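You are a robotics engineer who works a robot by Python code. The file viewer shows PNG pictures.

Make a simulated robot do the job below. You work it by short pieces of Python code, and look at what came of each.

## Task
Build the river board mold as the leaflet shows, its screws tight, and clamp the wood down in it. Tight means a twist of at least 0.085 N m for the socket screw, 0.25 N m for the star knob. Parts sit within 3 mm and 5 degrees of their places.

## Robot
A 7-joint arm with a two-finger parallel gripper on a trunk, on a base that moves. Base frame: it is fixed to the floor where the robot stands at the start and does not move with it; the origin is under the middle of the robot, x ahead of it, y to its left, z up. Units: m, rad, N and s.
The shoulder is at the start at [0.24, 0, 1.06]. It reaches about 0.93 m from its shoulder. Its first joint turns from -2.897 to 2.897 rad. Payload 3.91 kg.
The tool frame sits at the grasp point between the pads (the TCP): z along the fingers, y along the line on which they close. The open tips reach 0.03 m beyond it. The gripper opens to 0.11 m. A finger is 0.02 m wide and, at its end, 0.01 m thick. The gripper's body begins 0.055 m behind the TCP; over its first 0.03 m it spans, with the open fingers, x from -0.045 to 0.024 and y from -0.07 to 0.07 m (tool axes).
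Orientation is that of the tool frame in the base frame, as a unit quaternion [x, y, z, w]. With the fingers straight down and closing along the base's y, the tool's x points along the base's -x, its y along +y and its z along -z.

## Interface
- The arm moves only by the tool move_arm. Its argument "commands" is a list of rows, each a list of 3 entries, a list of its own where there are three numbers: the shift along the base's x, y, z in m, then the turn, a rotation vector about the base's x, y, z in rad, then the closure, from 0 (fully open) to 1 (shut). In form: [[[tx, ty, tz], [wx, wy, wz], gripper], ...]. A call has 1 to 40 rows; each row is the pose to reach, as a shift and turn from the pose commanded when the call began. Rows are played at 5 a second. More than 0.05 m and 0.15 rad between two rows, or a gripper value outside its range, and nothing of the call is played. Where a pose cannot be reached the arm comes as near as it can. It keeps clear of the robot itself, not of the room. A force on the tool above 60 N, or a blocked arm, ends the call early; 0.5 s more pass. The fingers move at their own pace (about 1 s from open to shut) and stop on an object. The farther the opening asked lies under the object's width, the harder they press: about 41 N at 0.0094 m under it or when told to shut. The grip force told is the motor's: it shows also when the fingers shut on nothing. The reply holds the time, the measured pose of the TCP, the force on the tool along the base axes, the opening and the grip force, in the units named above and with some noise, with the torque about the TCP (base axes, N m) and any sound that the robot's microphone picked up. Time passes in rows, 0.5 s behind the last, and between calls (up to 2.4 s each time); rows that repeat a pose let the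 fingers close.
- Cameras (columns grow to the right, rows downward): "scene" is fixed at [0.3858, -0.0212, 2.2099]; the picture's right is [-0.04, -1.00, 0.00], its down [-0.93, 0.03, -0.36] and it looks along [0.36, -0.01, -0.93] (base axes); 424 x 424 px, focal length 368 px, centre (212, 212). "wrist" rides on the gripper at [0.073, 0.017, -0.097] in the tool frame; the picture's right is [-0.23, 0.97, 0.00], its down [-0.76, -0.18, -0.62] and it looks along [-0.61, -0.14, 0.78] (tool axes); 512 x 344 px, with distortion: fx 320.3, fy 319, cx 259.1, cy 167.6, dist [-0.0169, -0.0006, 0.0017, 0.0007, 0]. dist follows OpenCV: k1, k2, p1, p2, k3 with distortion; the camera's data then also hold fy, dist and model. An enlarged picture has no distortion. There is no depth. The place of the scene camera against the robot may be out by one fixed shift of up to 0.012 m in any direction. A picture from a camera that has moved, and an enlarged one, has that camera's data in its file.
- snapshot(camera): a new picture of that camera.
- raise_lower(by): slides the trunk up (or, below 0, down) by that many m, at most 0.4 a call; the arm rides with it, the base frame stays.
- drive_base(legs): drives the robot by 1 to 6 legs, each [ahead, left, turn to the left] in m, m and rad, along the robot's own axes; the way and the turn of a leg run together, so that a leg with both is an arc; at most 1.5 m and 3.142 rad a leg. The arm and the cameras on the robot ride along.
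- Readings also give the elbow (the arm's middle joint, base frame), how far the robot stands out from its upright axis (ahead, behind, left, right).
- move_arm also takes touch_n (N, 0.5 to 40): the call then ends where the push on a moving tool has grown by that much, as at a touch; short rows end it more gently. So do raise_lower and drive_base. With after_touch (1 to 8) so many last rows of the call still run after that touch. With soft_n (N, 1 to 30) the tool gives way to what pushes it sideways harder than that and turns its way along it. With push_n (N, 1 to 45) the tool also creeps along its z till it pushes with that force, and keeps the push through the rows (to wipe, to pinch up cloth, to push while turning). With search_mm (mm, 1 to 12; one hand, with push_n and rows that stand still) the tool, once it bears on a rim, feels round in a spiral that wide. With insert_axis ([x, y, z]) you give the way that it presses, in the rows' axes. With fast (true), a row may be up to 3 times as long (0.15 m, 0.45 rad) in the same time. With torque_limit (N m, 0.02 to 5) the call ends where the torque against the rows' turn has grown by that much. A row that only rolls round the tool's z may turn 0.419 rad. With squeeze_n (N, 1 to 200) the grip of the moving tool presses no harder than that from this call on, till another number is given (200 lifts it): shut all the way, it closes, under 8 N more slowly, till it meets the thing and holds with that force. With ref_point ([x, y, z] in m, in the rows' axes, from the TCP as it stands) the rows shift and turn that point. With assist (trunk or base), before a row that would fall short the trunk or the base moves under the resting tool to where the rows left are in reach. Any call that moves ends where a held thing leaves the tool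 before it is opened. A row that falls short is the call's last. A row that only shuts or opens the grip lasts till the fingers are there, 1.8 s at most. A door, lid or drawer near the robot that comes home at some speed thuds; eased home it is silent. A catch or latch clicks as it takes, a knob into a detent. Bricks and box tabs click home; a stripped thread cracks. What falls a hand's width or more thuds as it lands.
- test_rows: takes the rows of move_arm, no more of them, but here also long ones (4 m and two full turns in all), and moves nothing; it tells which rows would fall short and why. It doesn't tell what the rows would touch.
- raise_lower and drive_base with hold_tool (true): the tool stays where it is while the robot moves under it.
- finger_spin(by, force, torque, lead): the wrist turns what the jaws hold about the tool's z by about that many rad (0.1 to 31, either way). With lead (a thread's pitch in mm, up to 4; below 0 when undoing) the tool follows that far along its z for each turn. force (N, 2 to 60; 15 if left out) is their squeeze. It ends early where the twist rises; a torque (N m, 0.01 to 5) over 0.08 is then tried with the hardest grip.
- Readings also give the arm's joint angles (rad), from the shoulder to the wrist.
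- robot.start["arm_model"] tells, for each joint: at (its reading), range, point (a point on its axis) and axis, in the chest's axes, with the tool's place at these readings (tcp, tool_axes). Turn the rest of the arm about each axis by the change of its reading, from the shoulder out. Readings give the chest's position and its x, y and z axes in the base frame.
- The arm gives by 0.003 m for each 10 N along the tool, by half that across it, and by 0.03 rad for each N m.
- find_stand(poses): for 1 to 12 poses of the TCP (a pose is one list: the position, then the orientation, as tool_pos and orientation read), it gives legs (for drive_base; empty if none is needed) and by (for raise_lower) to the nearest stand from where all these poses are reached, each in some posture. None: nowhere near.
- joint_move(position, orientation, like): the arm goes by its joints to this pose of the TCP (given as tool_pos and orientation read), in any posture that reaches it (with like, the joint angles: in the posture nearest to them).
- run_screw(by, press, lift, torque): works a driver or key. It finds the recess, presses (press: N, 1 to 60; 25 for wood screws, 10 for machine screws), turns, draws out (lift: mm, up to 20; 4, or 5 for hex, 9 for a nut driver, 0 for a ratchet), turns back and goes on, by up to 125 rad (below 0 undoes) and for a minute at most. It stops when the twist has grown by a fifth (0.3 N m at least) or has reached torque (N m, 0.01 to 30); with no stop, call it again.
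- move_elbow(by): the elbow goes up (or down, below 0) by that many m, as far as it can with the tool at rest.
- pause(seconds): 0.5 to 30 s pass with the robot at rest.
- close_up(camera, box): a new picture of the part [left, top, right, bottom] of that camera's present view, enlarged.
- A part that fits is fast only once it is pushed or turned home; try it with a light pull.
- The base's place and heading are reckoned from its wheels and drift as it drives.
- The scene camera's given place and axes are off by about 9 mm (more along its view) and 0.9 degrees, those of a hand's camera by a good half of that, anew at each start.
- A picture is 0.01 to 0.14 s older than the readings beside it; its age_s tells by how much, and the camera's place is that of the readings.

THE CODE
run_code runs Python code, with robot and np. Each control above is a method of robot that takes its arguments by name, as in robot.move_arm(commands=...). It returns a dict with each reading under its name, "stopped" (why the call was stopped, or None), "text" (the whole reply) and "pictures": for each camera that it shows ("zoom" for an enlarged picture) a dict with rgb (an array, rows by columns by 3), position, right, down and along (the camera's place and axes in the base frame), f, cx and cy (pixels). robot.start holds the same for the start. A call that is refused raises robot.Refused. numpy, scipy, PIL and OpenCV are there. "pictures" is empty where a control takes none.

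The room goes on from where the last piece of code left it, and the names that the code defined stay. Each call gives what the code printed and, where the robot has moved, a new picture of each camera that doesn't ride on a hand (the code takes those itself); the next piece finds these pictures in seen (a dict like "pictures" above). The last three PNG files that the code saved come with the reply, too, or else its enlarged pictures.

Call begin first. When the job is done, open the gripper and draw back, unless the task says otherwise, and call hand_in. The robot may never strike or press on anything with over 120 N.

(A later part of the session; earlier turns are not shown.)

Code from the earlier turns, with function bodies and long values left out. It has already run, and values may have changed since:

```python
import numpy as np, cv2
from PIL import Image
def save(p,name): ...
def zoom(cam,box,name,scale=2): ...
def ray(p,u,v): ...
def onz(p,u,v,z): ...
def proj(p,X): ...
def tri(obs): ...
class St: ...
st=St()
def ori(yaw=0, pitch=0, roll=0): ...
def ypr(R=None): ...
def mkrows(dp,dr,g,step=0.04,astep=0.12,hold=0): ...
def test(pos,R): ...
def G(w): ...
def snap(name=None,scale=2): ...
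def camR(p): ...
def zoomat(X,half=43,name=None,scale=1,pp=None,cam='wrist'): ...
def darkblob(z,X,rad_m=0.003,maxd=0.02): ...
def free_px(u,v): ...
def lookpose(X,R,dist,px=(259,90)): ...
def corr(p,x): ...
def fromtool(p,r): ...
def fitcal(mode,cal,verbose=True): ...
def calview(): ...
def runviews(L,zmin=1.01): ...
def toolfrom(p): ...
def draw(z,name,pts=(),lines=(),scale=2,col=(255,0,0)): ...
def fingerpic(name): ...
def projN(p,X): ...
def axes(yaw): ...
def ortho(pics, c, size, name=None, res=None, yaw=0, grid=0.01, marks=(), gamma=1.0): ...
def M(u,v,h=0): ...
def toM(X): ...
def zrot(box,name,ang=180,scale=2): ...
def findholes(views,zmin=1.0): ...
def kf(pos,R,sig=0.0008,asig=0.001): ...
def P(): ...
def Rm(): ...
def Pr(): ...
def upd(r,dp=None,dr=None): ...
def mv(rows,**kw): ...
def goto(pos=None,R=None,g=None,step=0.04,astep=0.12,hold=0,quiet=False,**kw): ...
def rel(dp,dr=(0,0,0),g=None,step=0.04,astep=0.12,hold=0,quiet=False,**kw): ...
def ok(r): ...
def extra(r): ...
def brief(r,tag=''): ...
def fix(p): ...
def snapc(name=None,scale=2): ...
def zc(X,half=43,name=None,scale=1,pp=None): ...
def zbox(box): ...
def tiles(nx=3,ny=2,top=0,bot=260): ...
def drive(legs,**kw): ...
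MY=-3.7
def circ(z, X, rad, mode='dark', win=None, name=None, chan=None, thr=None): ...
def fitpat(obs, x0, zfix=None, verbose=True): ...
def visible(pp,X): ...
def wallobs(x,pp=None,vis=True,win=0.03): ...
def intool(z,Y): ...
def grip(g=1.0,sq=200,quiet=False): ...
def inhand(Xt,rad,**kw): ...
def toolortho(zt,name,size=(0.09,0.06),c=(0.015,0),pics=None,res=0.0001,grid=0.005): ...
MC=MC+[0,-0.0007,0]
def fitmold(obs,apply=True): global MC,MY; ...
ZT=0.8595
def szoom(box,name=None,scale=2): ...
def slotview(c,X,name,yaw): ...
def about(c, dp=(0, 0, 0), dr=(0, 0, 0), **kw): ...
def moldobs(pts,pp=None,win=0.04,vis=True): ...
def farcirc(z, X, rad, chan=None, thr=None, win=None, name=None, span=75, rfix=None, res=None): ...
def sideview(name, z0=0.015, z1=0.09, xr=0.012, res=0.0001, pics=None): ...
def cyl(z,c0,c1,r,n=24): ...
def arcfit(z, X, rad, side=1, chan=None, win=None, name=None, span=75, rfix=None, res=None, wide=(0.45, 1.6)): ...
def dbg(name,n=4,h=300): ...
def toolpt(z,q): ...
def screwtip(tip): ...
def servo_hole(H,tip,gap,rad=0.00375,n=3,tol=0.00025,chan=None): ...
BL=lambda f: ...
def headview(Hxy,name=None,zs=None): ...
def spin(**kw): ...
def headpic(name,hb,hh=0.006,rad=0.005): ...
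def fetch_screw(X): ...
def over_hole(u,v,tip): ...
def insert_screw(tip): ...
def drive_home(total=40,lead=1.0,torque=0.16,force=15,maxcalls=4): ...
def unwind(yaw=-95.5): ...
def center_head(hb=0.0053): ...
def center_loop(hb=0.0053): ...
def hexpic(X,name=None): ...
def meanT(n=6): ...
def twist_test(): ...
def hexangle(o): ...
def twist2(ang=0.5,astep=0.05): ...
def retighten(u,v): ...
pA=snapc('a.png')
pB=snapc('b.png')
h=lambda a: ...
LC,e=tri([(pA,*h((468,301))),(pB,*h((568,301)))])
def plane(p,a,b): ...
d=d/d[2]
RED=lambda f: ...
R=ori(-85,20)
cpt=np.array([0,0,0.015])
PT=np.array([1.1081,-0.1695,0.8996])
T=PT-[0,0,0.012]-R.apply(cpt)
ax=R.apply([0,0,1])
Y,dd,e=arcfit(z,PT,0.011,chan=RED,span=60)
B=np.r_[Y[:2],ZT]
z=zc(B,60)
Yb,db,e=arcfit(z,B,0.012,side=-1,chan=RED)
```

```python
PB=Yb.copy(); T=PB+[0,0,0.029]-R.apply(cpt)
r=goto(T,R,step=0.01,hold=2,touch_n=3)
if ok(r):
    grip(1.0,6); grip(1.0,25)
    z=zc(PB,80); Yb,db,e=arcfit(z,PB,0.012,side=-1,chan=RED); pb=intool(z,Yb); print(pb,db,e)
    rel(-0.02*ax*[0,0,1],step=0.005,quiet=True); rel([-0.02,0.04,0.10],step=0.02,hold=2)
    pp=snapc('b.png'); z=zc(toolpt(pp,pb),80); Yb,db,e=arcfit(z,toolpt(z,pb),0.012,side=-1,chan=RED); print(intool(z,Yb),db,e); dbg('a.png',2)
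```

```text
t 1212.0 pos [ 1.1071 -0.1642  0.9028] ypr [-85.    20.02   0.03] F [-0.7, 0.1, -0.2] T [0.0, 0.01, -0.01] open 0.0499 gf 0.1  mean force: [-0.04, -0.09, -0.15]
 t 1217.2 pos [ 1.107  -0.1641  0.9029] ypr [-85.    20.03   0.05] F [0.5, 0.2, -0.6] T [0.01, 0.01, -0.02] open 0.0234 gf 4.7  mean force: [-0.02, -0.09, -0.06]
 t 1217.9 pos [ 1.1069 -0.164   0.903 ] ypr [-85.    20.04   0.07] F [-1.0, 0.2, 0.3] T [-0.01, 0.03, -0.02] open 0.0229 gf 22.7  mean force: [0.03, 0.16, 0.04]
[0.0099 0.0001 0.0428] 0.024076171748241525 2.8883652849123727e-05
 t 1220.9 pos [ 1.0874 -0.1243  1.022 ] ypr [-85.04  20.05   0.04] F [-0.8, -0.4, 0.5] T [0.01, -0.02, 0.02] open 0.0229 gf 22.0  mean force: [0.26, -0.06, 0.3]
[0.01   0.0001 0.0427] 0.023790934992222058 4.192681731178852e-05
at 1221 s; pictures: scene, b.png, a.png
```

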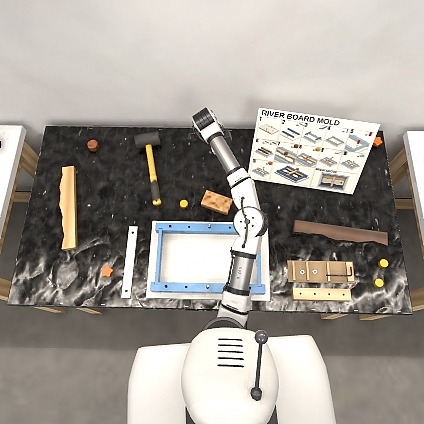

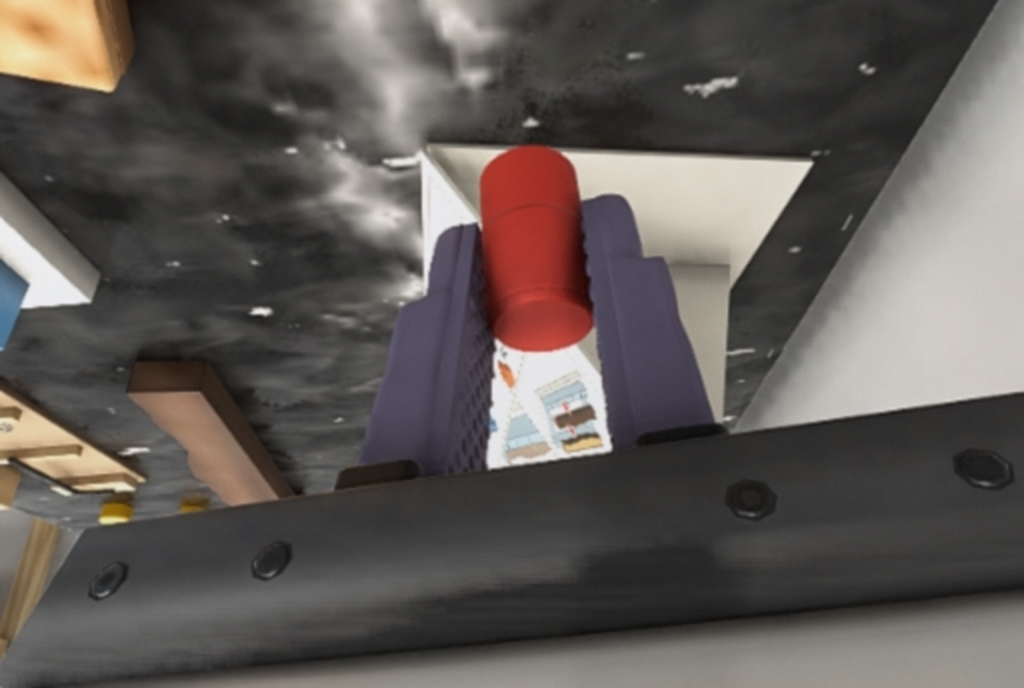

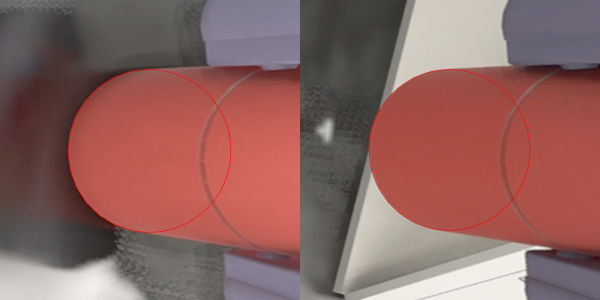

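```python
R=ori(-95.5,20); PIN=M(0,-0.135,0)
print(test(PIN-R.apply(pb),R))
goto([0.90,-0.08,1.04],R,step=0.03,quiet=True)
goto(PIN+[0,0,0.11]-R.apply(pb),R,step=0.03,hold=2)
goto(PIN+[0,0,0.035]-R.apply(pb),R,step=0.015,hold=3,touch_n=4)
pp=snapc('b.png'); z=zc(PIN+[0,0,0.007],50,pp=pp)
def wcyl(c,r,h0,h1,n=24): return [[np.array(c)+[r*np.cos(a),r*np.sin(a),hh] for a in np.linspace(0,2*np.pi,n+1)] for hh in (h0,h1)]
draw(z,'a.png',lines=wcyl(PIN,0.004,0,0.010)+wcyl(PIN,0.002,0.014,0.014))
```

```text
every row is in reach
 t 1224.9 pos [ 0.7035 -0.1588  1.0329] ypr [-95.42  19.88   0.  ] F [-0.9, 0.2, 0.2] T [0.02, 0.01, -0.02] open 0.0229 gf 22.1  mean force: [-0.65, 0.21, -0.33]
 t 1228.6 pos [ 0.7033 -0.1582  0.9588] ypr [-95.42  19.88   0.  ] F [-0.4, -0.2, -0.5] T [-0.02, -0.03, -0.02] open 0.0229 gf 22.7  mean force: [-0.42, -0.02, -0.45]
at 1229 s; pictures: scene, b.png, a.png
```

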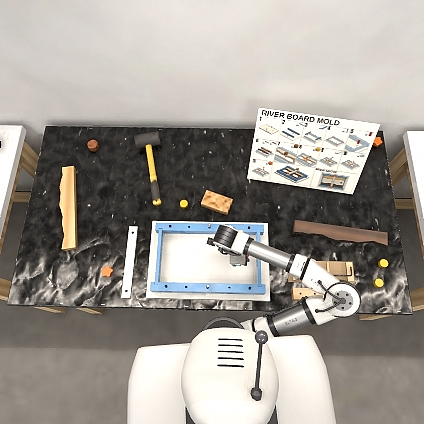

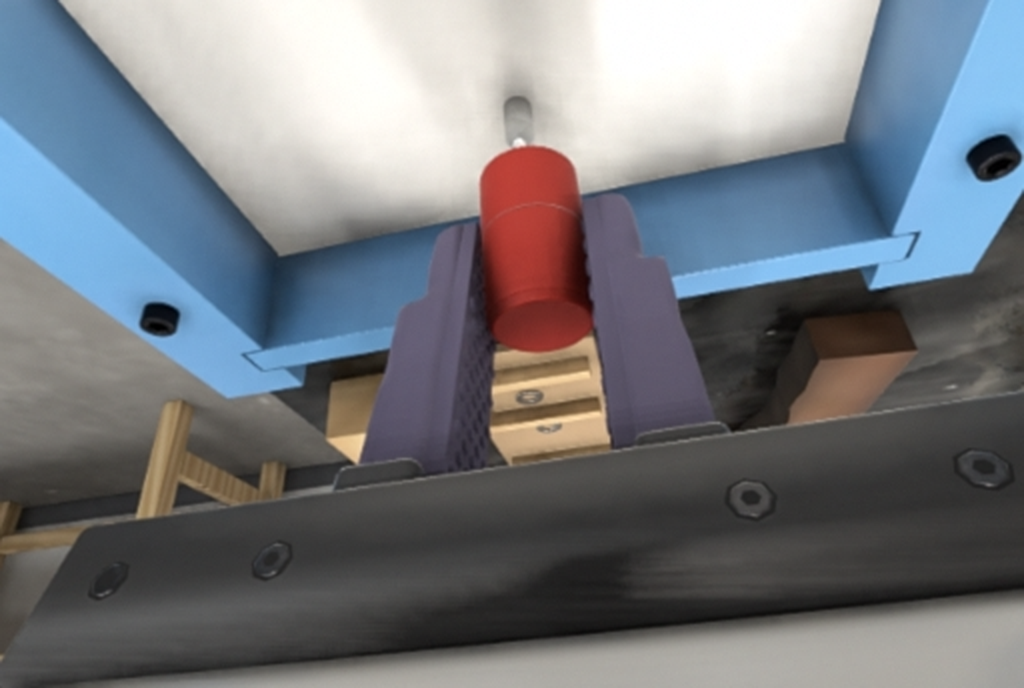

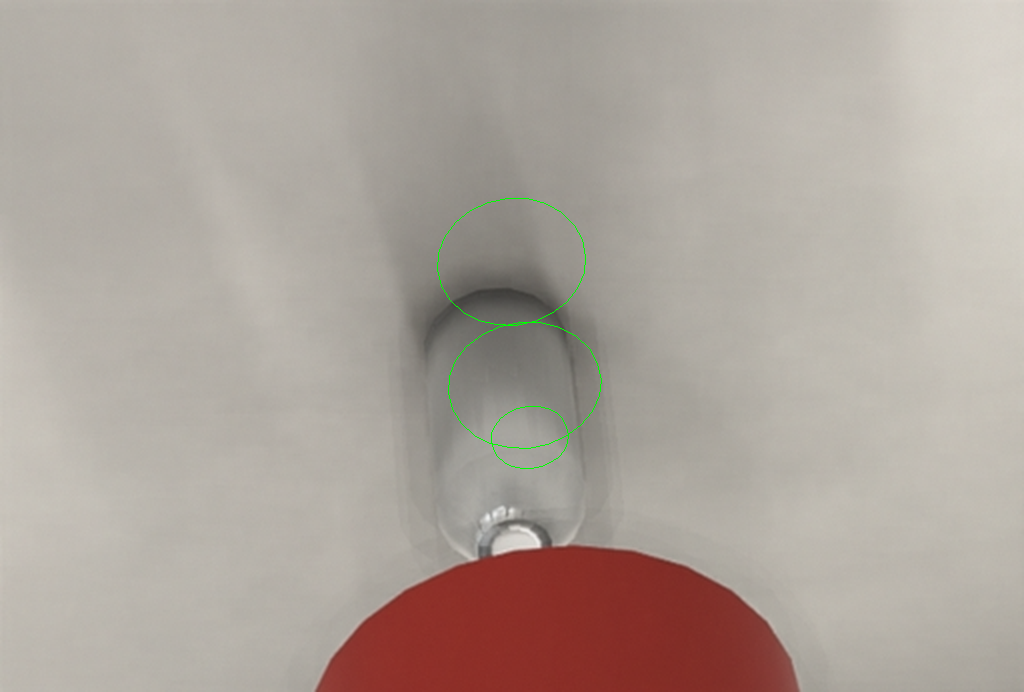

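```python
d=onz(z,*h((501,289)),MC[2])-onz(z,*h((516,198)),MC[2]); print(d*1000)
PIN=PIN+d; MC=MC+d
goto(PIN+[0,0,0.04]-R.apply(pb),R,step=0.005,hold=3)
pp=snapc(); z=zc(PIN+[0,0,0.007],50,pp=pp); draw(z,'a.png',lines=wcyl(PIN,0.004,0,0.011)+wcyl(PIN,0.002,0.016,0.016))
z2=zc(toolpt(pp,pb),80); Yb,db,e=arcfit(z2,toolpt(z2,pb),0.012,side=-1,chan=RED); print(intool(z2,Yb),db,e,(Yb-PIN)*1000)
```

```text
[-2.529  -5.0716  0.    ]
 t 1229.7 pos [ 0.7009 -0.1628  0.9642] ypr [-95.59  20.04  -0.01] F [0.5, -0.4, -0.7] T [-0.01, -0.01, 0.0] open 0.0229 gf 22.2  mean force: [-0.24, 0.11, 0.13]
[0.01   0.0001 0.0427] 0.023918901646452124 2.184744522862156e-05 [ 0.1799  0.3671 40.2394]
at 1230 s; pictures: scene, a.png
```

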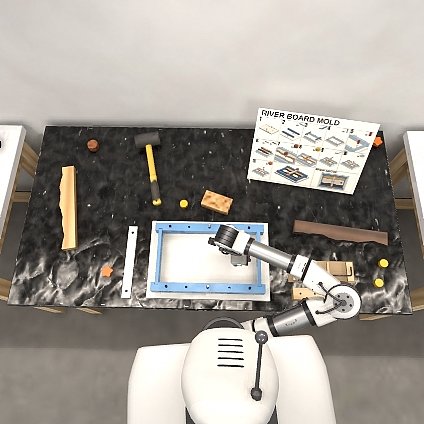

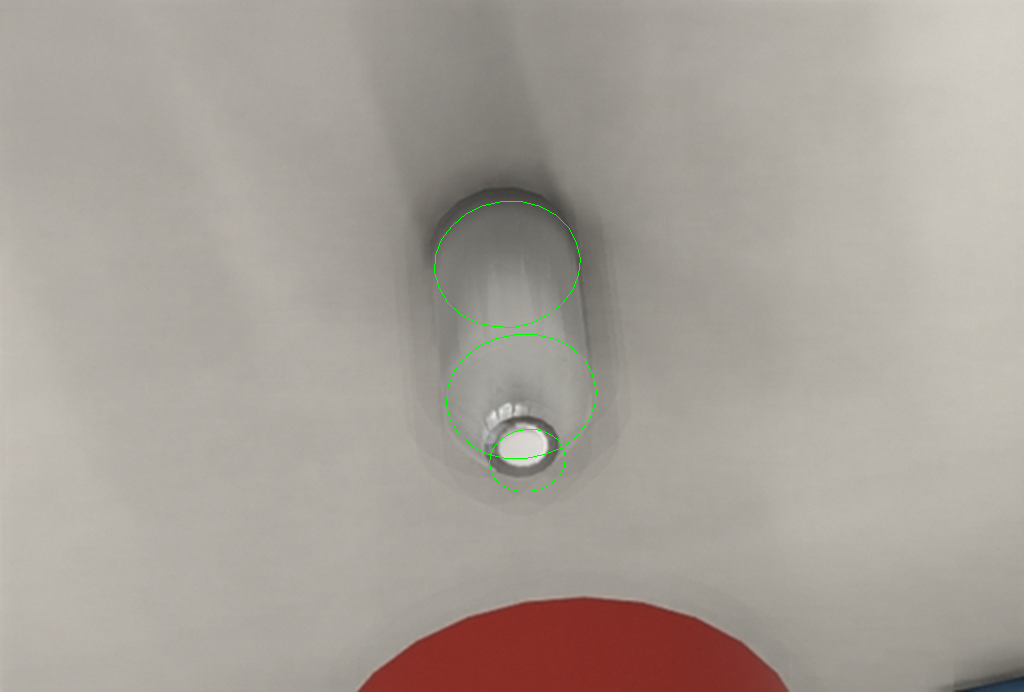

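```python
d=onz(z,*h((507,188)),MC[2])-onz(z,*h((511,201)),MC[2]); PIN=PIN+d; print(d*1000)
goto(PIN+[0,0,0.02]-R.apply(pb),R,step=0.005,hold=1,quiet=True)
r=rel([0,0,-0.013],step=0.001,hold=3,touch_n=4)
if ok(r):
    f=np.array(r['mean force']); 
    r=rel([np.clip(f[0]*0.0002,-.001,.001),np.clip(f[1]*0.0002,-.001,.001),-0.010],step=0.001,hold=3,touch_n=5)
r=upd(robot.pause(seconds=0.6)); brief(r); print('bottom over base',toolpt(snapc('a.png'),pb)[2]-MC[2])
```

```text
[0.0532 0.8257 0.    ]
 t 1233.5 pos [ 0.7012 -0.1637  0.9383] ypr [-95.67  20.3   -0.06] F [0.0, -0.5, -0.8] T [-0.03, 0.04, 0.01] open 0.0229 gf 22.0 STOP stopped in row 9: the force on the tool changed by as much as was asked; the commanded pose now lies on the row's line, as far along as the tool got
 t 1234.1 pos [ 0.7012 -0.1636  0.9384] ypr [-95.67  20.3   -0.06] F [-0.5, -0.2, 0.3] T [-0.02, 0.04, -0.02] open 0.0229 gf 22.3  mean force: [-0.49, -0.39, -0.04]
bottom over base 0.014718922739918594
at 1234 s; pictures: scene, a.png
```

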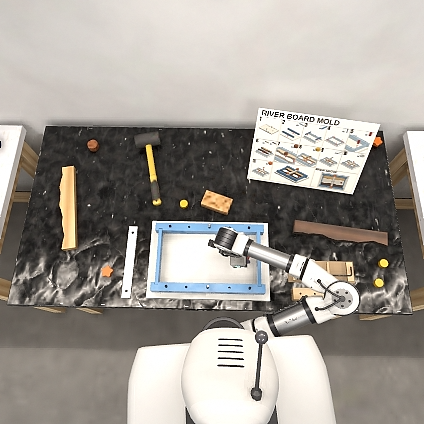

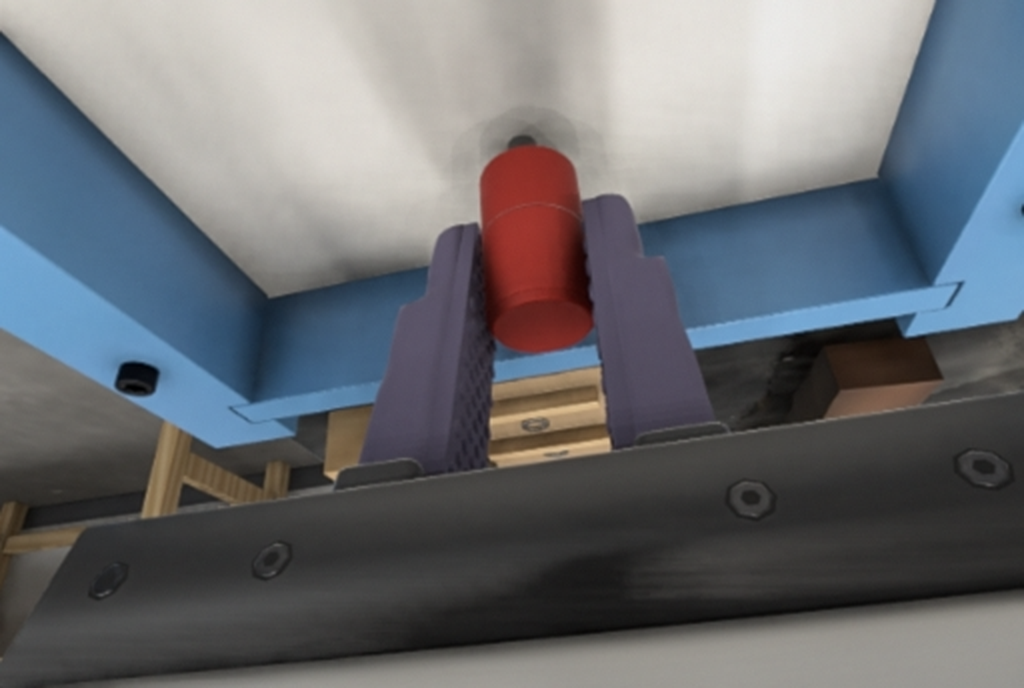

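```python
r=rel([0,0,-0.0015],step=0.0005,hold=4)
pp=snapc(); z=zc(PIN+[0,0,0.007],50,pp=pp); C=toolpt(z,pb)
draw(z,'a.png',lines=wcyl(PIN,0.004,0,0)+wcyl(C,0.012,0,0)); print((C-PIN)*1000)
```

```text
t 1235.6 pos [ 0.7012 -0.1633  0.9375] ypr [-95.78  20.31   0.05] F [-0.2, -0.4, 1.8] T [-0.06, 0.02, -0.01] open 0.0229 gf 22.2  mean force: [-0.41, -0.92, 1.52]
[ 0.1019 -1.215  13.8127]
at 1236 s; pictures: scene, a.png
```

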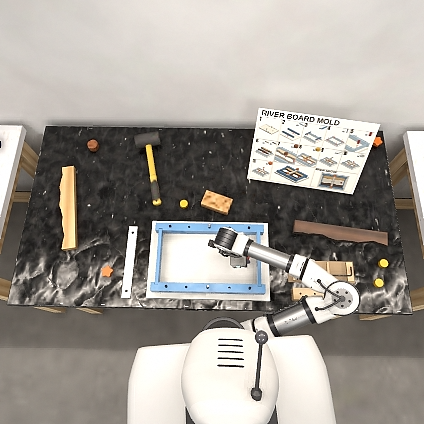

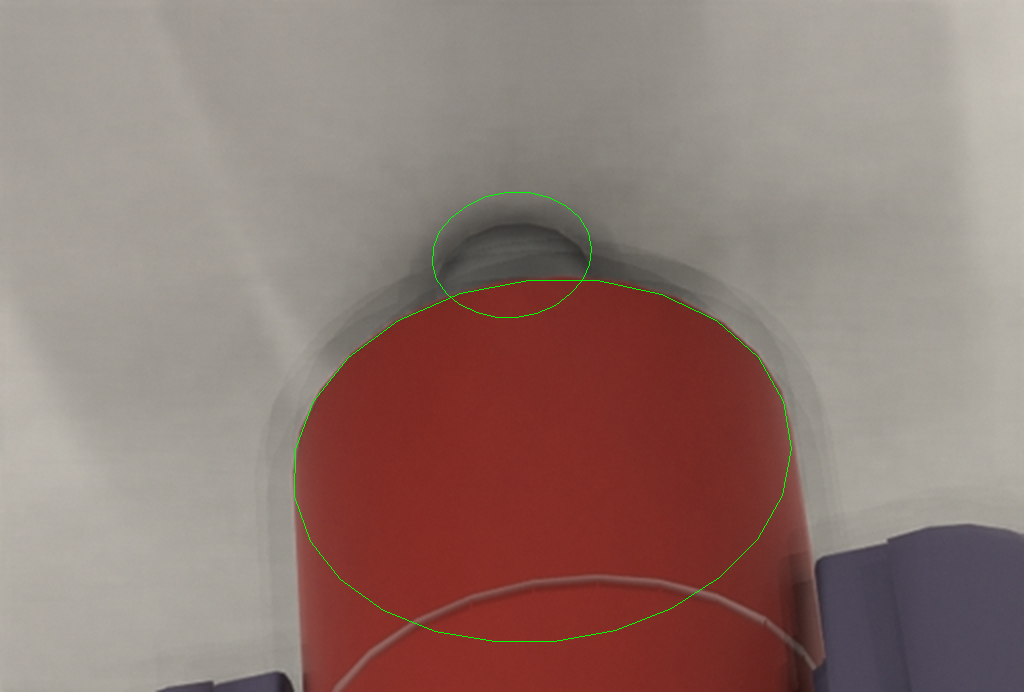

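```python
r=rel([-0.0001,-0.0012,0],hold=3)
r=rel([0,0,-0.006],step=0.001,hold=3,touch_n=6)
if ok(r):
    f=np.array(r['mean force']); 
    r=rel([np.clip(f[0]*0.0002,-.001,.001),np.clip(f[1]*0.0002,-.001,.001),-0.011],step=0.001,hold=3,touch_n=6)
r=upd(robot.pause(seconds=0.6)); brief(r); print('bottom over base',toolpt(snapc('a.png'),pb)[2]-MC[2])
```

```text
t 1236.5 pos [ 0.701  -0.1641  0.9379] ypr [-95.79  20.33   0.07] F [0.4, -0.1, 0.2] T [0.04, 0.0, 0.03] open 0.0229 gf 22.0  mean force: [0.12, -0.16, -0.32]
 t 1238.5 pos [ 0.7007 -0.1636  0.9319] ypr [-95.79  20.3    0.06] F [0.2, 0.2, -0.1] T [-0.02, 0.0, 0.02] open 0.0229 gf 22.0  mean force: [-0.49, -0.34, -0.29]
SOUND heard: snap | stopped in row 12: the force on the tool changed by as much as was asked; the commanded pose now lies on the row's line, as far along as the tool got
 t 1241.4 pos [ 0.6993 -0.1631  0.9229] ypr [-95.34  20.22  -0.03] F [-0.3, -0.5, 0.3] T [0.01, 0.0, -0.02] open 0.0229 gf 22.1 STOP heard: snap | stopped in row 12: the force on the tool changed by as much as was asked; the commanded pose now lies on the row's line, as far along as the tool got
 t 1242.0 pos [ 0.6993 -0.1631  0.9229] ypr [-95.34  20.22  -0.03] F [0.5, -0.5, 0.4] T [0.0, 0.04, -0.01] open 0.0229 gf 22.0  mean force: [-0.15, -0.26, 0.08]
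bottom over base -0.0001427690702761053
at 1242 s; pictures: scene, a.png
```

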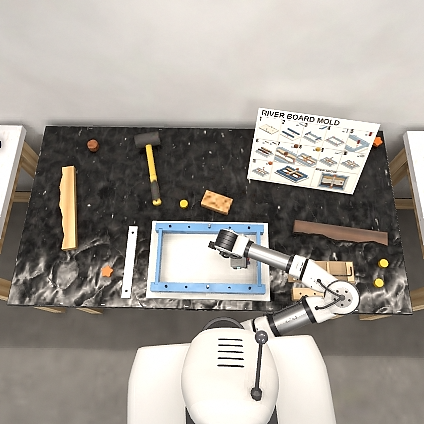

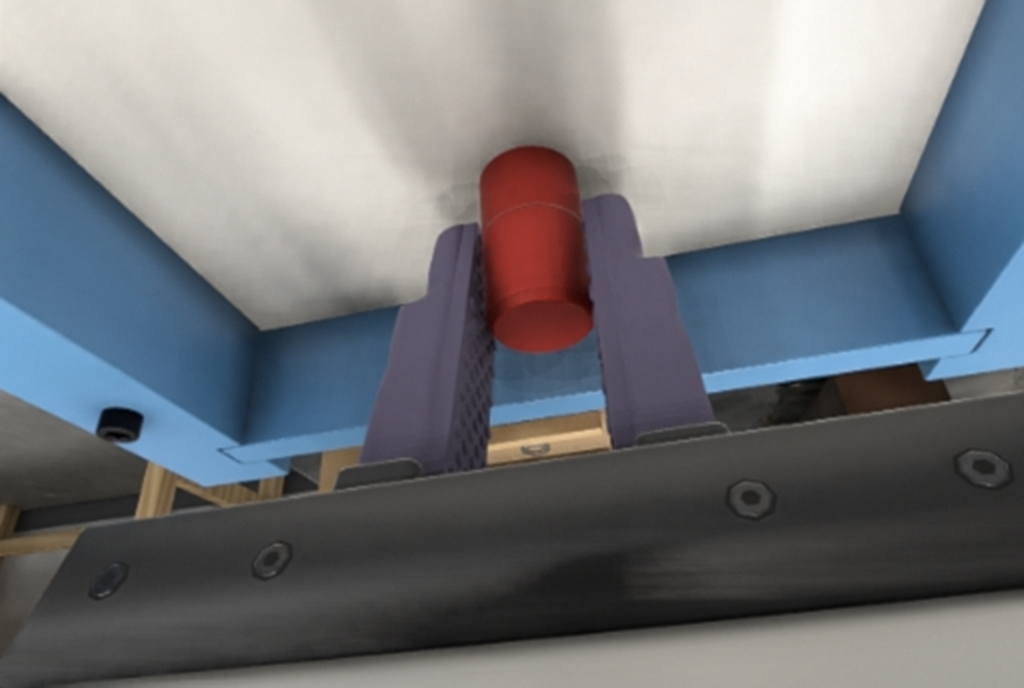

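```python
r=rel([0,0,-0.003],step=0.001,hold=3)
r=rel([0,0,0.003],step=0.001,hold=3)
r=rel([0,0,0.0012],step=0.0006,hold=4)
r=rel([0,0,-0.002],step=0.001,hold=3)
grip(G(0.05))
ax=Rm().apply([0,0,1]); rel(-0.07*ax,step=0.02,hold=2)
snapc('a.png')
```

```text
t 1243.2 pos [ 0.7    -0.1639  0.9209] ypr [-95.35  20.23  -0.02] F [-0.5, -1.6, 11.4] T [0.02, 0.05, -0.03] open 0.0229 gf 22.4  mean force: [-0.35, -1.36, 11.58]
 t 1244.5 pos [ 0.7    -0.1639  0.9239] ypr [-95.35  20.23  -0.02] F [-0.5, 0.1, 2.9] T [-0.03, -0.02, -0.01] open 0.0229 gf 22.3  mean force: [-0.5, -0.16, 2.52]
 t 1245.8 pos [ 0.6997 -0.1636  0.9241] ypr [-95.35  20.26   0.01] F [-0.1, 0.3, 0.1] T [0.0, 0.0, -0.03] open 0.0229 gf 22.2  mean force: [0.02, 0.02, -0.39]
 t 1246.9 pos [ 0.6996 -0.1634  0.9224] ypr [-95.36  20.27   0.03] F [0.1, -0.4, 1.9] T [-0.02, 0.01, -0.05] open 0.0229 gf 22.7  mean force: [0.34, -0.5, 3.24]
 t 1248.1 pos [ 0.6998 -0.1633  0.9226] ypr [-95.36  20.28   0.04] F [-0.1, -0.2, 0.0] T [-0.02, -0.01, 0.04] open 0.0498 gf 0.1  mean force: [-0.07, -0.16, 1.31]
 t 1249.4 pos [ 0.7017 -0.1391  0.9883] ypr [-95.36  20.29   0.04] F [-0.5, 0.0, 0.4] T [0.02, 0.0, 0.05] open 0.0498 gf 0.1  mean force: [-0.66, -0.32, 0.48]
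at 1249 s; pictures: scene, a.png
```

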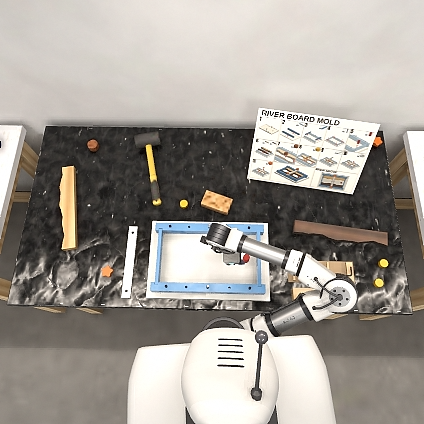

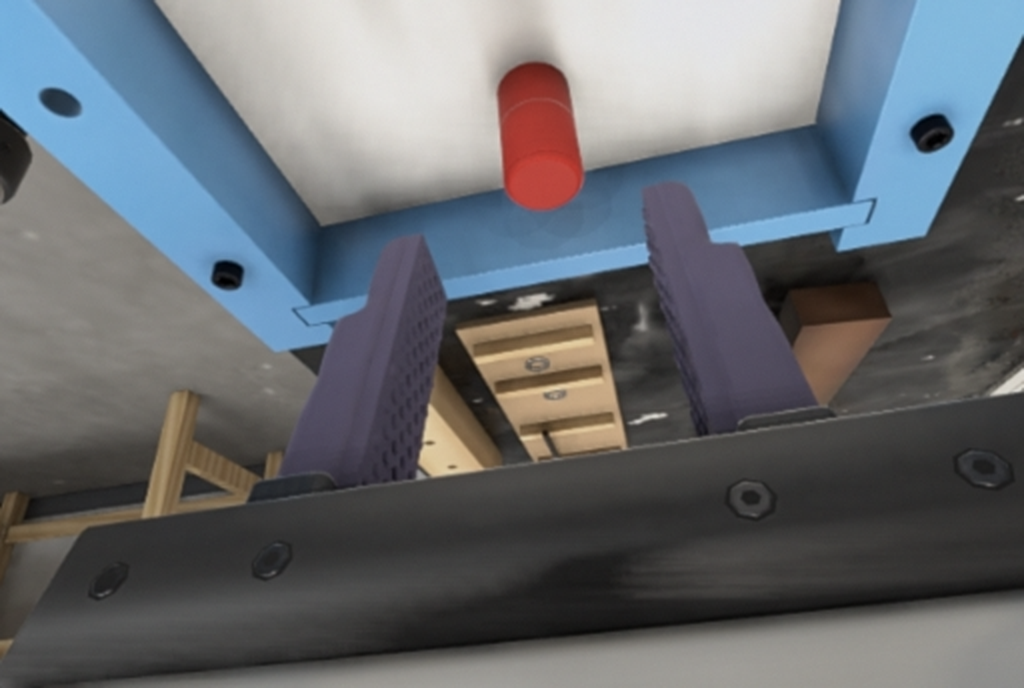

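```python
goto([0.78,-0.12,1.08],ori(-95),g=0,quiet=True)
drive([[-0.125,-0.14,0]])
goto([0.775,-0.42,1.09],ori(-100),hold=3)
pA=snapc('a.png'); tA=tiles()
goto([0.76,-0.56,1.09],ori(-100),hold=3)
pB=snapc(); tB=tiles()
ortho([pA]+tA,[0.78,-0.53,0.8845],(0.14,0.44),'b.png',yaw=-10,grid=0.02,res=0.0004,gamma=0.7)
ortho([pB]+tB,[0.78,-0.53,0.8845],(0.14,0.44),'c.png',yaw=-10,grid=0.02,res=0.0004,gamma=0.7)
```

```text
t 1252.7 pos [ 0.654  -0.2613  1.0792] ypr [-95.43  -0.24  -0.09] F [0.3, -0.6, 0.8] T [-0.01, -0.01, 0.02] open 0.1097 gf 0.0  
base [0.0458, -0.1945, -0.014] chest [0.1888, -0.1965, 1.062] elbow [0.4111, -0.5122, 1.191]
 t 1254.3 pos [ 0.7752 -0.4202  1.0898] ypr [-99.99   0.1   -0.08] F [0.9, -0.1, -0.4] T [-0.01, 0.01, -0.01] open 0.1097 gf 0.1  mean force: [0.53, -0.2, 0.55]
 t 1256.5 pos [ 0.7602 -0.5599  1.0897] ypr [-99.99  -0.01   0.1 ] F [-0.2, 0.4, -0.7] T [-0.01, -0.01, 0.02] open 0.1097 gf 0.0  mean force: [0.06, -0.35, 0.06]
at 1257 s; pictures: scene, a.png, b.png, c.png
```

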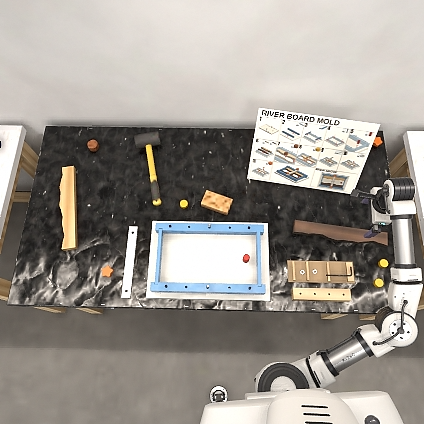

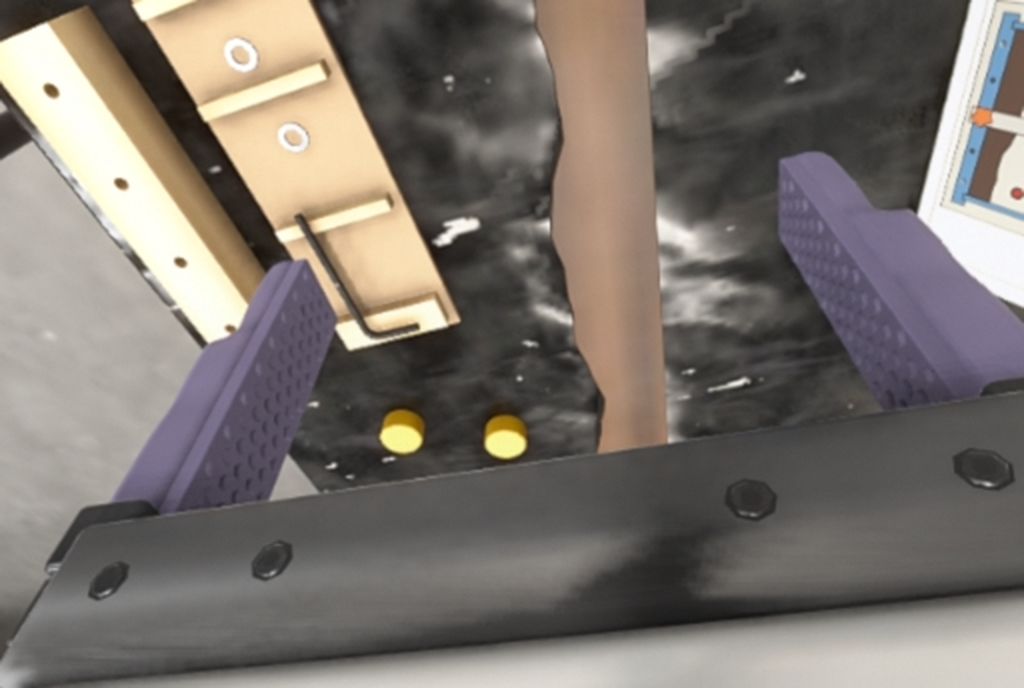

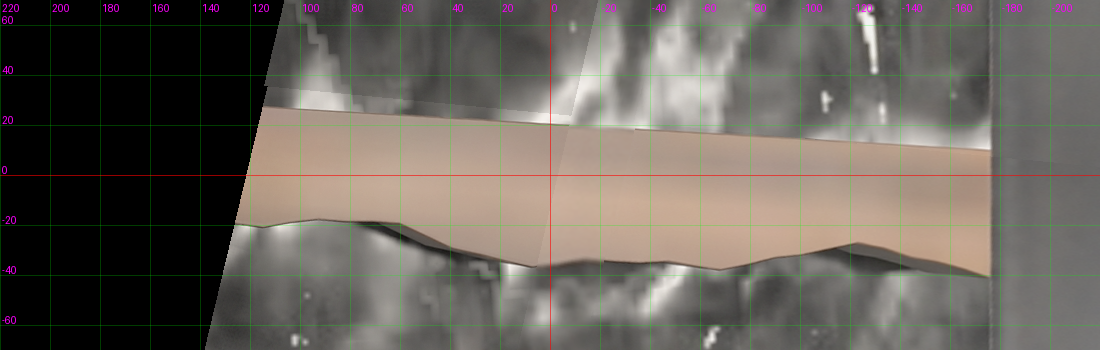

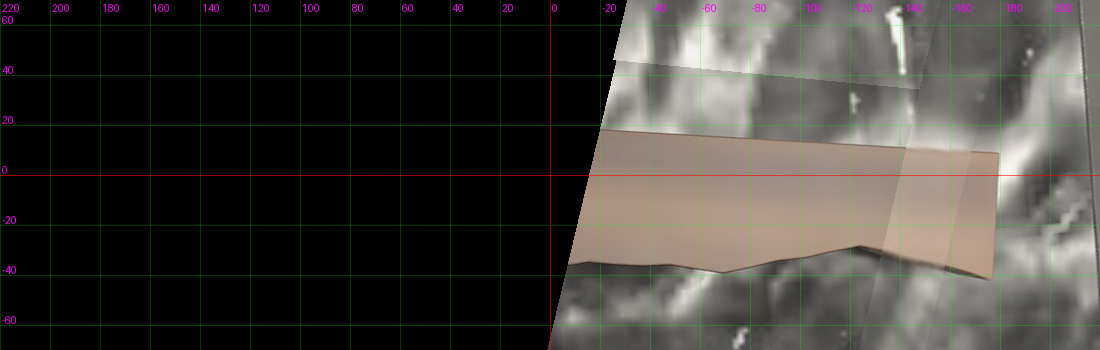

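```python
goto([0.80,-0.33,1.06],ori(-103.4),hold=3)
pC=snapc(); 
eu,ev=axes(-13.42); e0=np.array([0.78,-0.53,0.8845])+0.0203*axes(-10)[0]
EL=e0+0.167*ev-0.025*eu; zC=zc(EL,70,pp=pC); ortho(zC,EL,(0.07,0.05),'a.png',yaw=-13.42,grid=0.002,res=0.0001,gamma=0.6)
goto([0.79,-0.42,1.0],ori(-103.4),hold=3,quiet=True); unwind(-283.4)
goto([0.80,-0.47,1.0],hold=3)
zD=zc(EL,70); ortho(zD,EL,(0.07,0.05),'b.png',yaw=-13.42,grid=0.002,res=0.0001,gamma=0.6)
for z in(zC,zD): print((z['position']-EL)@eu,(z['position']-EL)@ev,(z['position']-EL)[2])
```

```text
t 1258.7 pos [ 0.7996 -0.3289  1.0595] ypr [-103.31    0.01    0.11] F [0.5, -0.1, 0.6] T [0.01, 0.01, 0.03] open 0.1097 gf 0.0  mean force: [0.06, 0.37, 0.0]
 t 1266.4 pos [ 0.8001 -0.4701  1.0001] ypr [76.53  0.2   0.26] F [-0.2, -0.4, 0.2] T [0.02, 0.0, 0.05] open 0.1097 gf 0.2  mean force: [0.1, -0.32, 0.37]
-0.007035034041206739 0.10918297185639847 0.27785301170288024
-0.005307591463092973 -0.1826648125160377 0.2184048590280082
at 1266 s; pictures: scene, a.png, b.png
```

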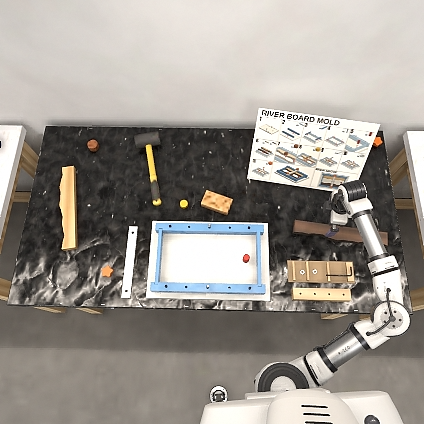

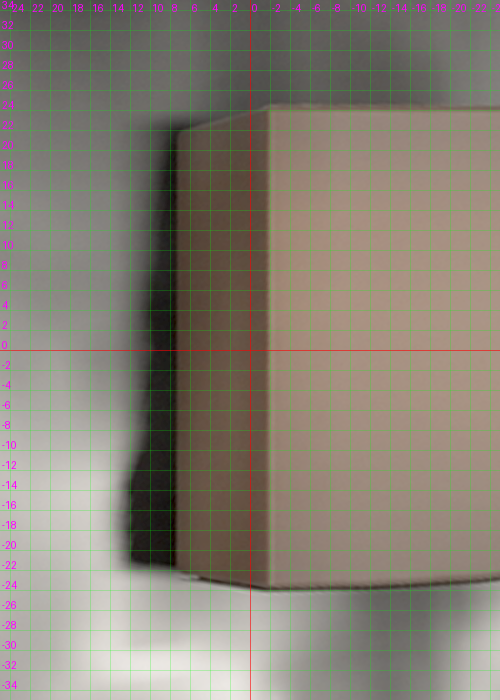

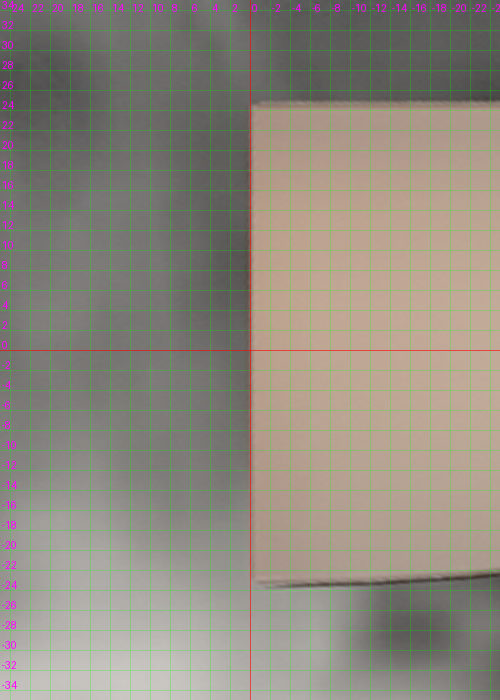

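```python
gc=e0-0.007*ev-0.0283*eu; R=ori(76.58)
goto([gc[0],gc[1],0.95],R,g=G(0.08),hold=3)
toolortho(0.95-0.885,'a.png',size=(0.14,0.08),c=(-0.02,0),res=0.0002,grid=0.01)
r=goto([gc[0],gc[1],0.894],step=0.015,hold=2,touch_n=5)
toolortho(0.009,'b.png',size=(0.09,0.08),c=(0.005,0),res=0.00015,grid=0.005)
```

```text
t 1267.7 pos [ 0.7706 -0.5335  0.9498] ypr [76.61 -0.01  0.05] F [0.9, 0.4, 0.2] T [-0.03, 0.01, -0.01] open 0.0796 gf 0.2  mean force: [-0.15, -0.29, -0.3]
 t 1270.5 pos [ 0.7706 -0.5339  0.8941] ypr [76.63 -0.09  0.15] F [0.4, -1.2, -0.1] T [0.02, 0.0, 0.01] open 0.0796 gf 0.1  mean force: [-0.01, 0.24, 0.24]
at 1271 s; pictures: scene, a.png, b.png
```

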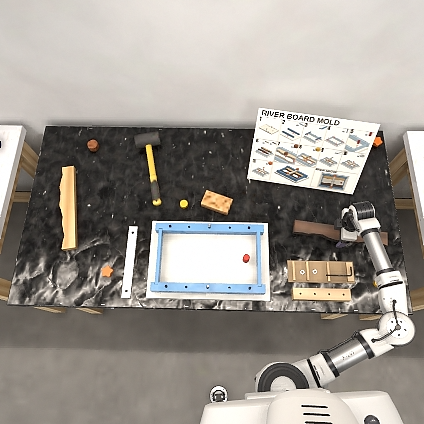

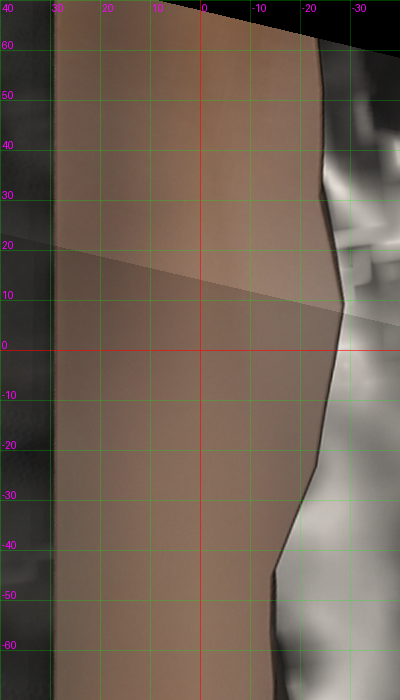

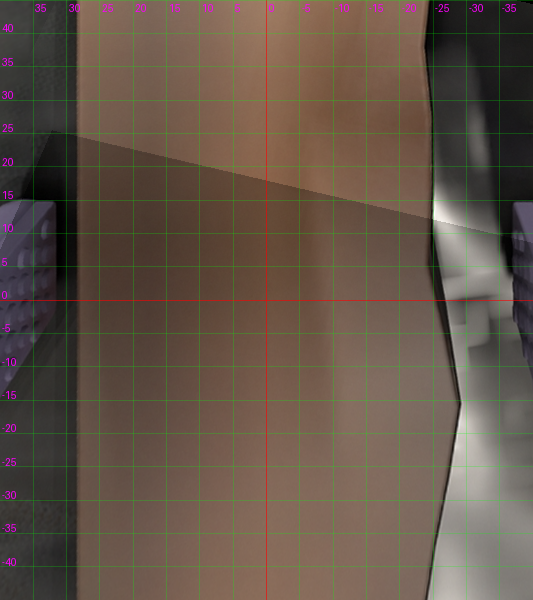

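```python
rel(Rm().apply([-0.007,0,0])*[1,1,0],step=0.004,hold=1,quiet=True)
grip(1.0,12); grip(1.0,200)
rel([0,0,0.02],step=0.005,hold=3)
rel([0,0,0.10],step=0.02,hold=3)
toolortho(0.009,'b.png',size=(0.09,0.08),c=(0.005,0),res=0.00015,grid=0.005)
```

```text
t 1273.9 pos [ 0.7722 -0.5275  0.8941] ypr [76.66 -0.09  0.15] F [0.9, 1.5, -0.1] T [-0.01, 0.07, 0.03] open 0.0575 gf 8.3  mean force: [0.15, 0.0, 0.06]
 t 1274.8 pos [ 0.7722 -0.5275  0.8941] ypr [76.66 -0.09  0.15] F [-0.3, -1.6, 0.2] T [0.05, 0.05, -0.03] open 0.0573 gf 39.8  mean force: [0.22, 0.27, 0.14]
 t 1276.3 pos [ 0.7719 -0.5277  0.9143] ypr [76.67 -0.06  0.09] F [-0.7, -0.3, -1.9] T [-0.02, 0.02, -0.02] open 0.0573 gf 39.2  mean force: [-0.03, 0.32, -2.73]
 t 1278.0 pos [ 0.7722 -0.5277  1.0145] ypr [76.67 -0.04  0.06] F [-0.6, -0.5, -2.3] T [-0.04, 0.02, -0.01] open 0.0573 gf 39.1  mean force: [-0.48, 0.03, -2.32]
at 1278 s; pictures: scene, b.png
```

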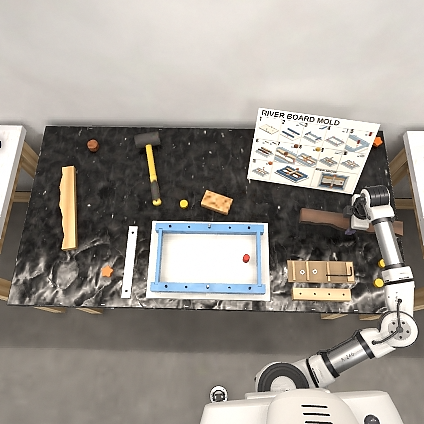

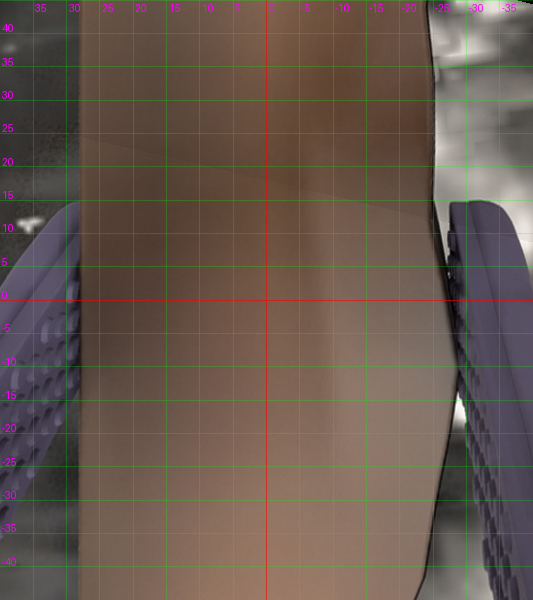

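```python
goto([0.72,-0.18,1.03],step=0.03,quiet=True)
for y in(-240,-190,-140,-90+MY): goto(None,ori(y),astep=0.08,quiet=True)
print(st.r['joint angles'])
DOW=[(u,v,0.0392,0.0045) for u in(0.11,-0.11) for v in(0.075,-0.075)]
goto(M(-0.04,0.10,0.135),ori(-90+MY),step=0.025,hold=3)
mo=moldobs(DOW,vis=False)
goto(M(-0.04,-0.02,0.135),step=0.025,hold=3)
mo+=moldobs(DOW,vis=False); snapc('a.png')
fitmold(mo)
```

```text
[0.955, 1.791, -1.264, 1.943, -1.25, 1.768, -0.438]
 t 1293.7 pos [0.6827 0.0695 1.0154] ypr [-95.49  -0.08  -0.  ] F [0.1, -0.3, -3.0] T [-0.01, 0.01, 0.01] open 0.0573 gf 39.4  mean force: [0.26, 0.14, -2.4]
(-0.11, 0.075) ?; 
 t 1295.5 pos [ 0.6715 -0.0494  1.0154] ypr [-95.51  -0.09  -0.  ] F [0.4, 0.4, -2.9] T [0.0, 0.01, 0.02] open 0.0573 gf 39.2  mean force: [-0.05, -0.61, -2.56]
(0.11, -0.075) [ 1.48 -3.03] 8.8; (-0.11, -0.075) ?; 
mold [ 0.7145 -0.037  -5.4695] shift [ 1.2 -3.2] res [0. 0. 0.]
at 1295 s; pictures: scene, a.png
```

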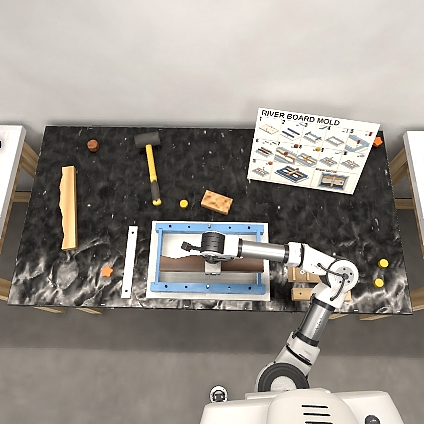

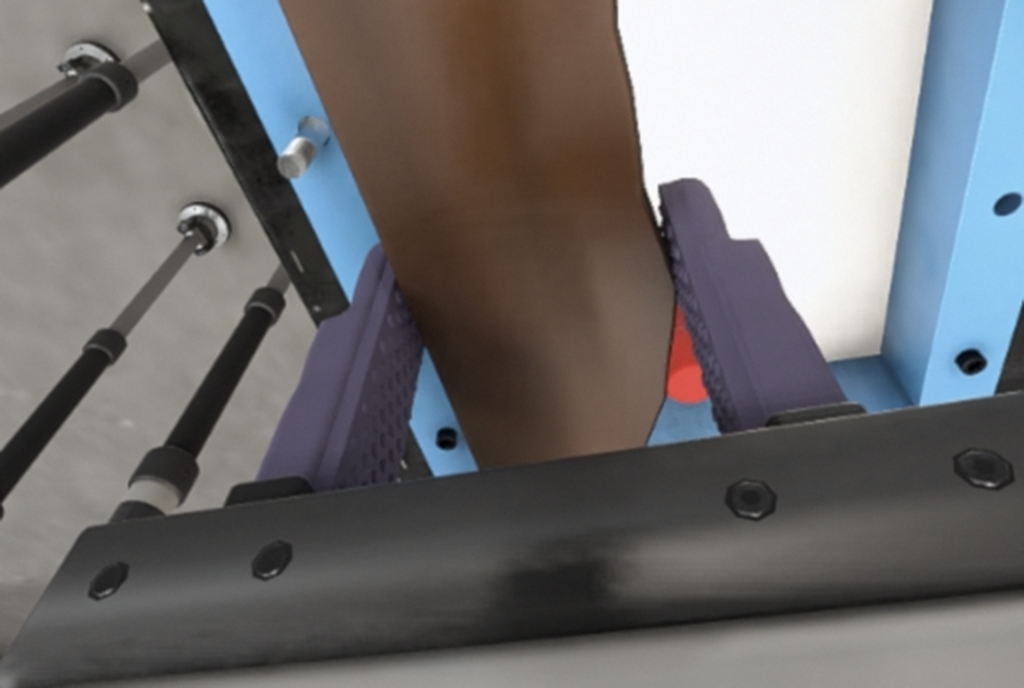

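```python
def moldobs2(pp=None,show=True):
    pp=pp or snapc(); out=[]
    for u in(0.11,-0.11):
      for v in(0.075,-0.075,0.145,-0.145):
        head=abs(v)>0.1; hh=0.0392+(0.0058 if head else 0); X=M(u,v,hh); a,b=proj(pp,X)
        if (X-pp['position'])@pp['along']<0.05 or not(10<a<502 and 8<b<252-a/512*62): continue
        z=zc(X,43,pp=pp)
        # coarse search for the darkest blob in blue
        o=ortho(z,X,(0.036,0.036),res=0.0002).astype(float); g=o[...,2].copy(); g[o.sum(2)==0]=np.median(g)
        k=np.zeros((71,71),np.float32); cv2.circle(k,(35,35),33,-1,-1); cv2.circle(k,(35,35),22,0,-1); k/=-k.sum(); k2=np.zeros_like(k); cv2.circle(k2,(35,35),21,1,-1); k+=k2/k2.sum()
        sc=cv2.filter2D(g,-1,k); i,j=np.unravel_index(sc.argmin(),sc.shape); X0=X+[(90-i)*0.0002,(90-j)*0.0002,0]
        if head: X0=X0+0.003*(X0-z['position'])*[1,1,0]/(z['position'][2]-X0[2])
        Y,d,e=arcfit(z,X0,0.0048 if head else 0.0045,chan=BL,rfix=0.0048 if head else None,span=100 if head else 180)
        good=e<0.00007 and (head or abs(d-0.009)<0.0006) and sc.min()<-15
        if show: print((u,v),np.round((toM(Y)-[u,v,hh])[:2]*1000,2),round(d*1000,1),round(e*1000,3),'' if good else 'X',end='; ')
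        if good: out.append((z,(u,v,hh),Y))
    print(); return out
goto(M(0.0,0.10,0.14),step=0.025,hold=3); mo=moldobs2()
goto(M(0.0,-0.03,0.14),step=0.025,hold=3); mo+=moldobs2()
fitmold(mo); dbg('a.png',8,140)
```

```text
t 1297.1 pos [0.7239 0.063  1.0205] ypr [-95.53  -0.09  -0.  ] F [0.5, 0.3, -2.4] T [-0.05, 0.01, 0.01] open 0.0573 gf 39.1  mean force: [0.26, 0.62, -2.25]
(0.11, 0.075) [1.57 0.22] 9.1 0.024 ; (-0.11, 0.075) [0.   2.39] 9.1 0.022 ; (-0.11, 0.145) [0.9  2.53] 9.6 0.022 ; 
 t 1299.0 pos [ 0.711  -0.0673  1.0205] ypr [-95.5   -0.1   -0.02] F [-0.5, 0.2, -1.7] T [-0.01, -0.01, -0.01] open 0.0573 gf 39.6  mean force: [-0.2, -0.35, -2.76]
(0.11, -0.075) [-0.94  1.48] 9.0 0.023 ; (0.11, -0.145) [ 0.31 -1.77] 9.6 0.135 X; (-0.11, -0.075) [-1.51  3.67] 9.1 0.03 ; (-0.11, -0.145) [-20.75  -4.28] 9.6 0.163 X; 
mold [ 0.7144 -0.0352 -6.034 ] shift [-0.1  1.9] res [ 1.06 -0.64 -0.51 -0.49 -0.29 -0.36  0.15  0.71 -0.42  0.78 -0.17]
at 1299 s; pictures: scene, a.png
```

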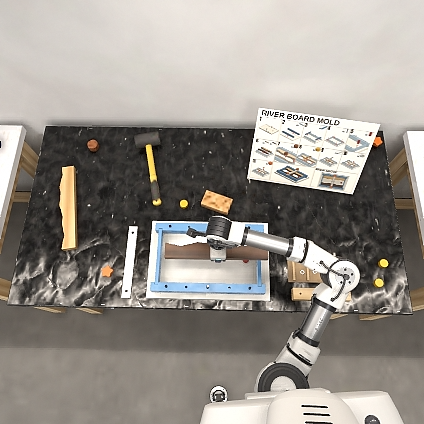

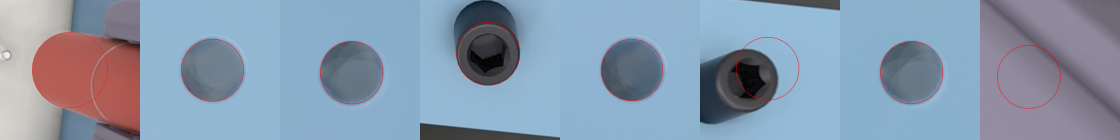

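```python
R=ori(-90+MY)
goto(M(-0.0448,-0.0055,0.09),R,step=0.02,quiet=True)
goto(M(-0.0448,-0.0055,0.0765),R,step=0.004,hold=3,touch_n=3)
def ends(name,bl=[146,258,176,288],br=[244,260,274,290]):
    a=szoom(bl)['rgb']; b=szoom(br)['rgb']; Image.fromarray(np.hstack([a,b])).resize((1272,636),Image.LANCZOS).save(name)
ends('a.png')
```

```text
t 1301.8 pos [ 0.6696 -0.0358  0.957 ] ypr [-95.98  -0.     0.  ] F [-0.2, 0.5, -3.1] T [-0.03, -0.02, 0.01] open 0.0573 gf 39.8  mean force: [-0.4, 0.03, -2.85]
at 1302 s; pictures: scene, a.png
```

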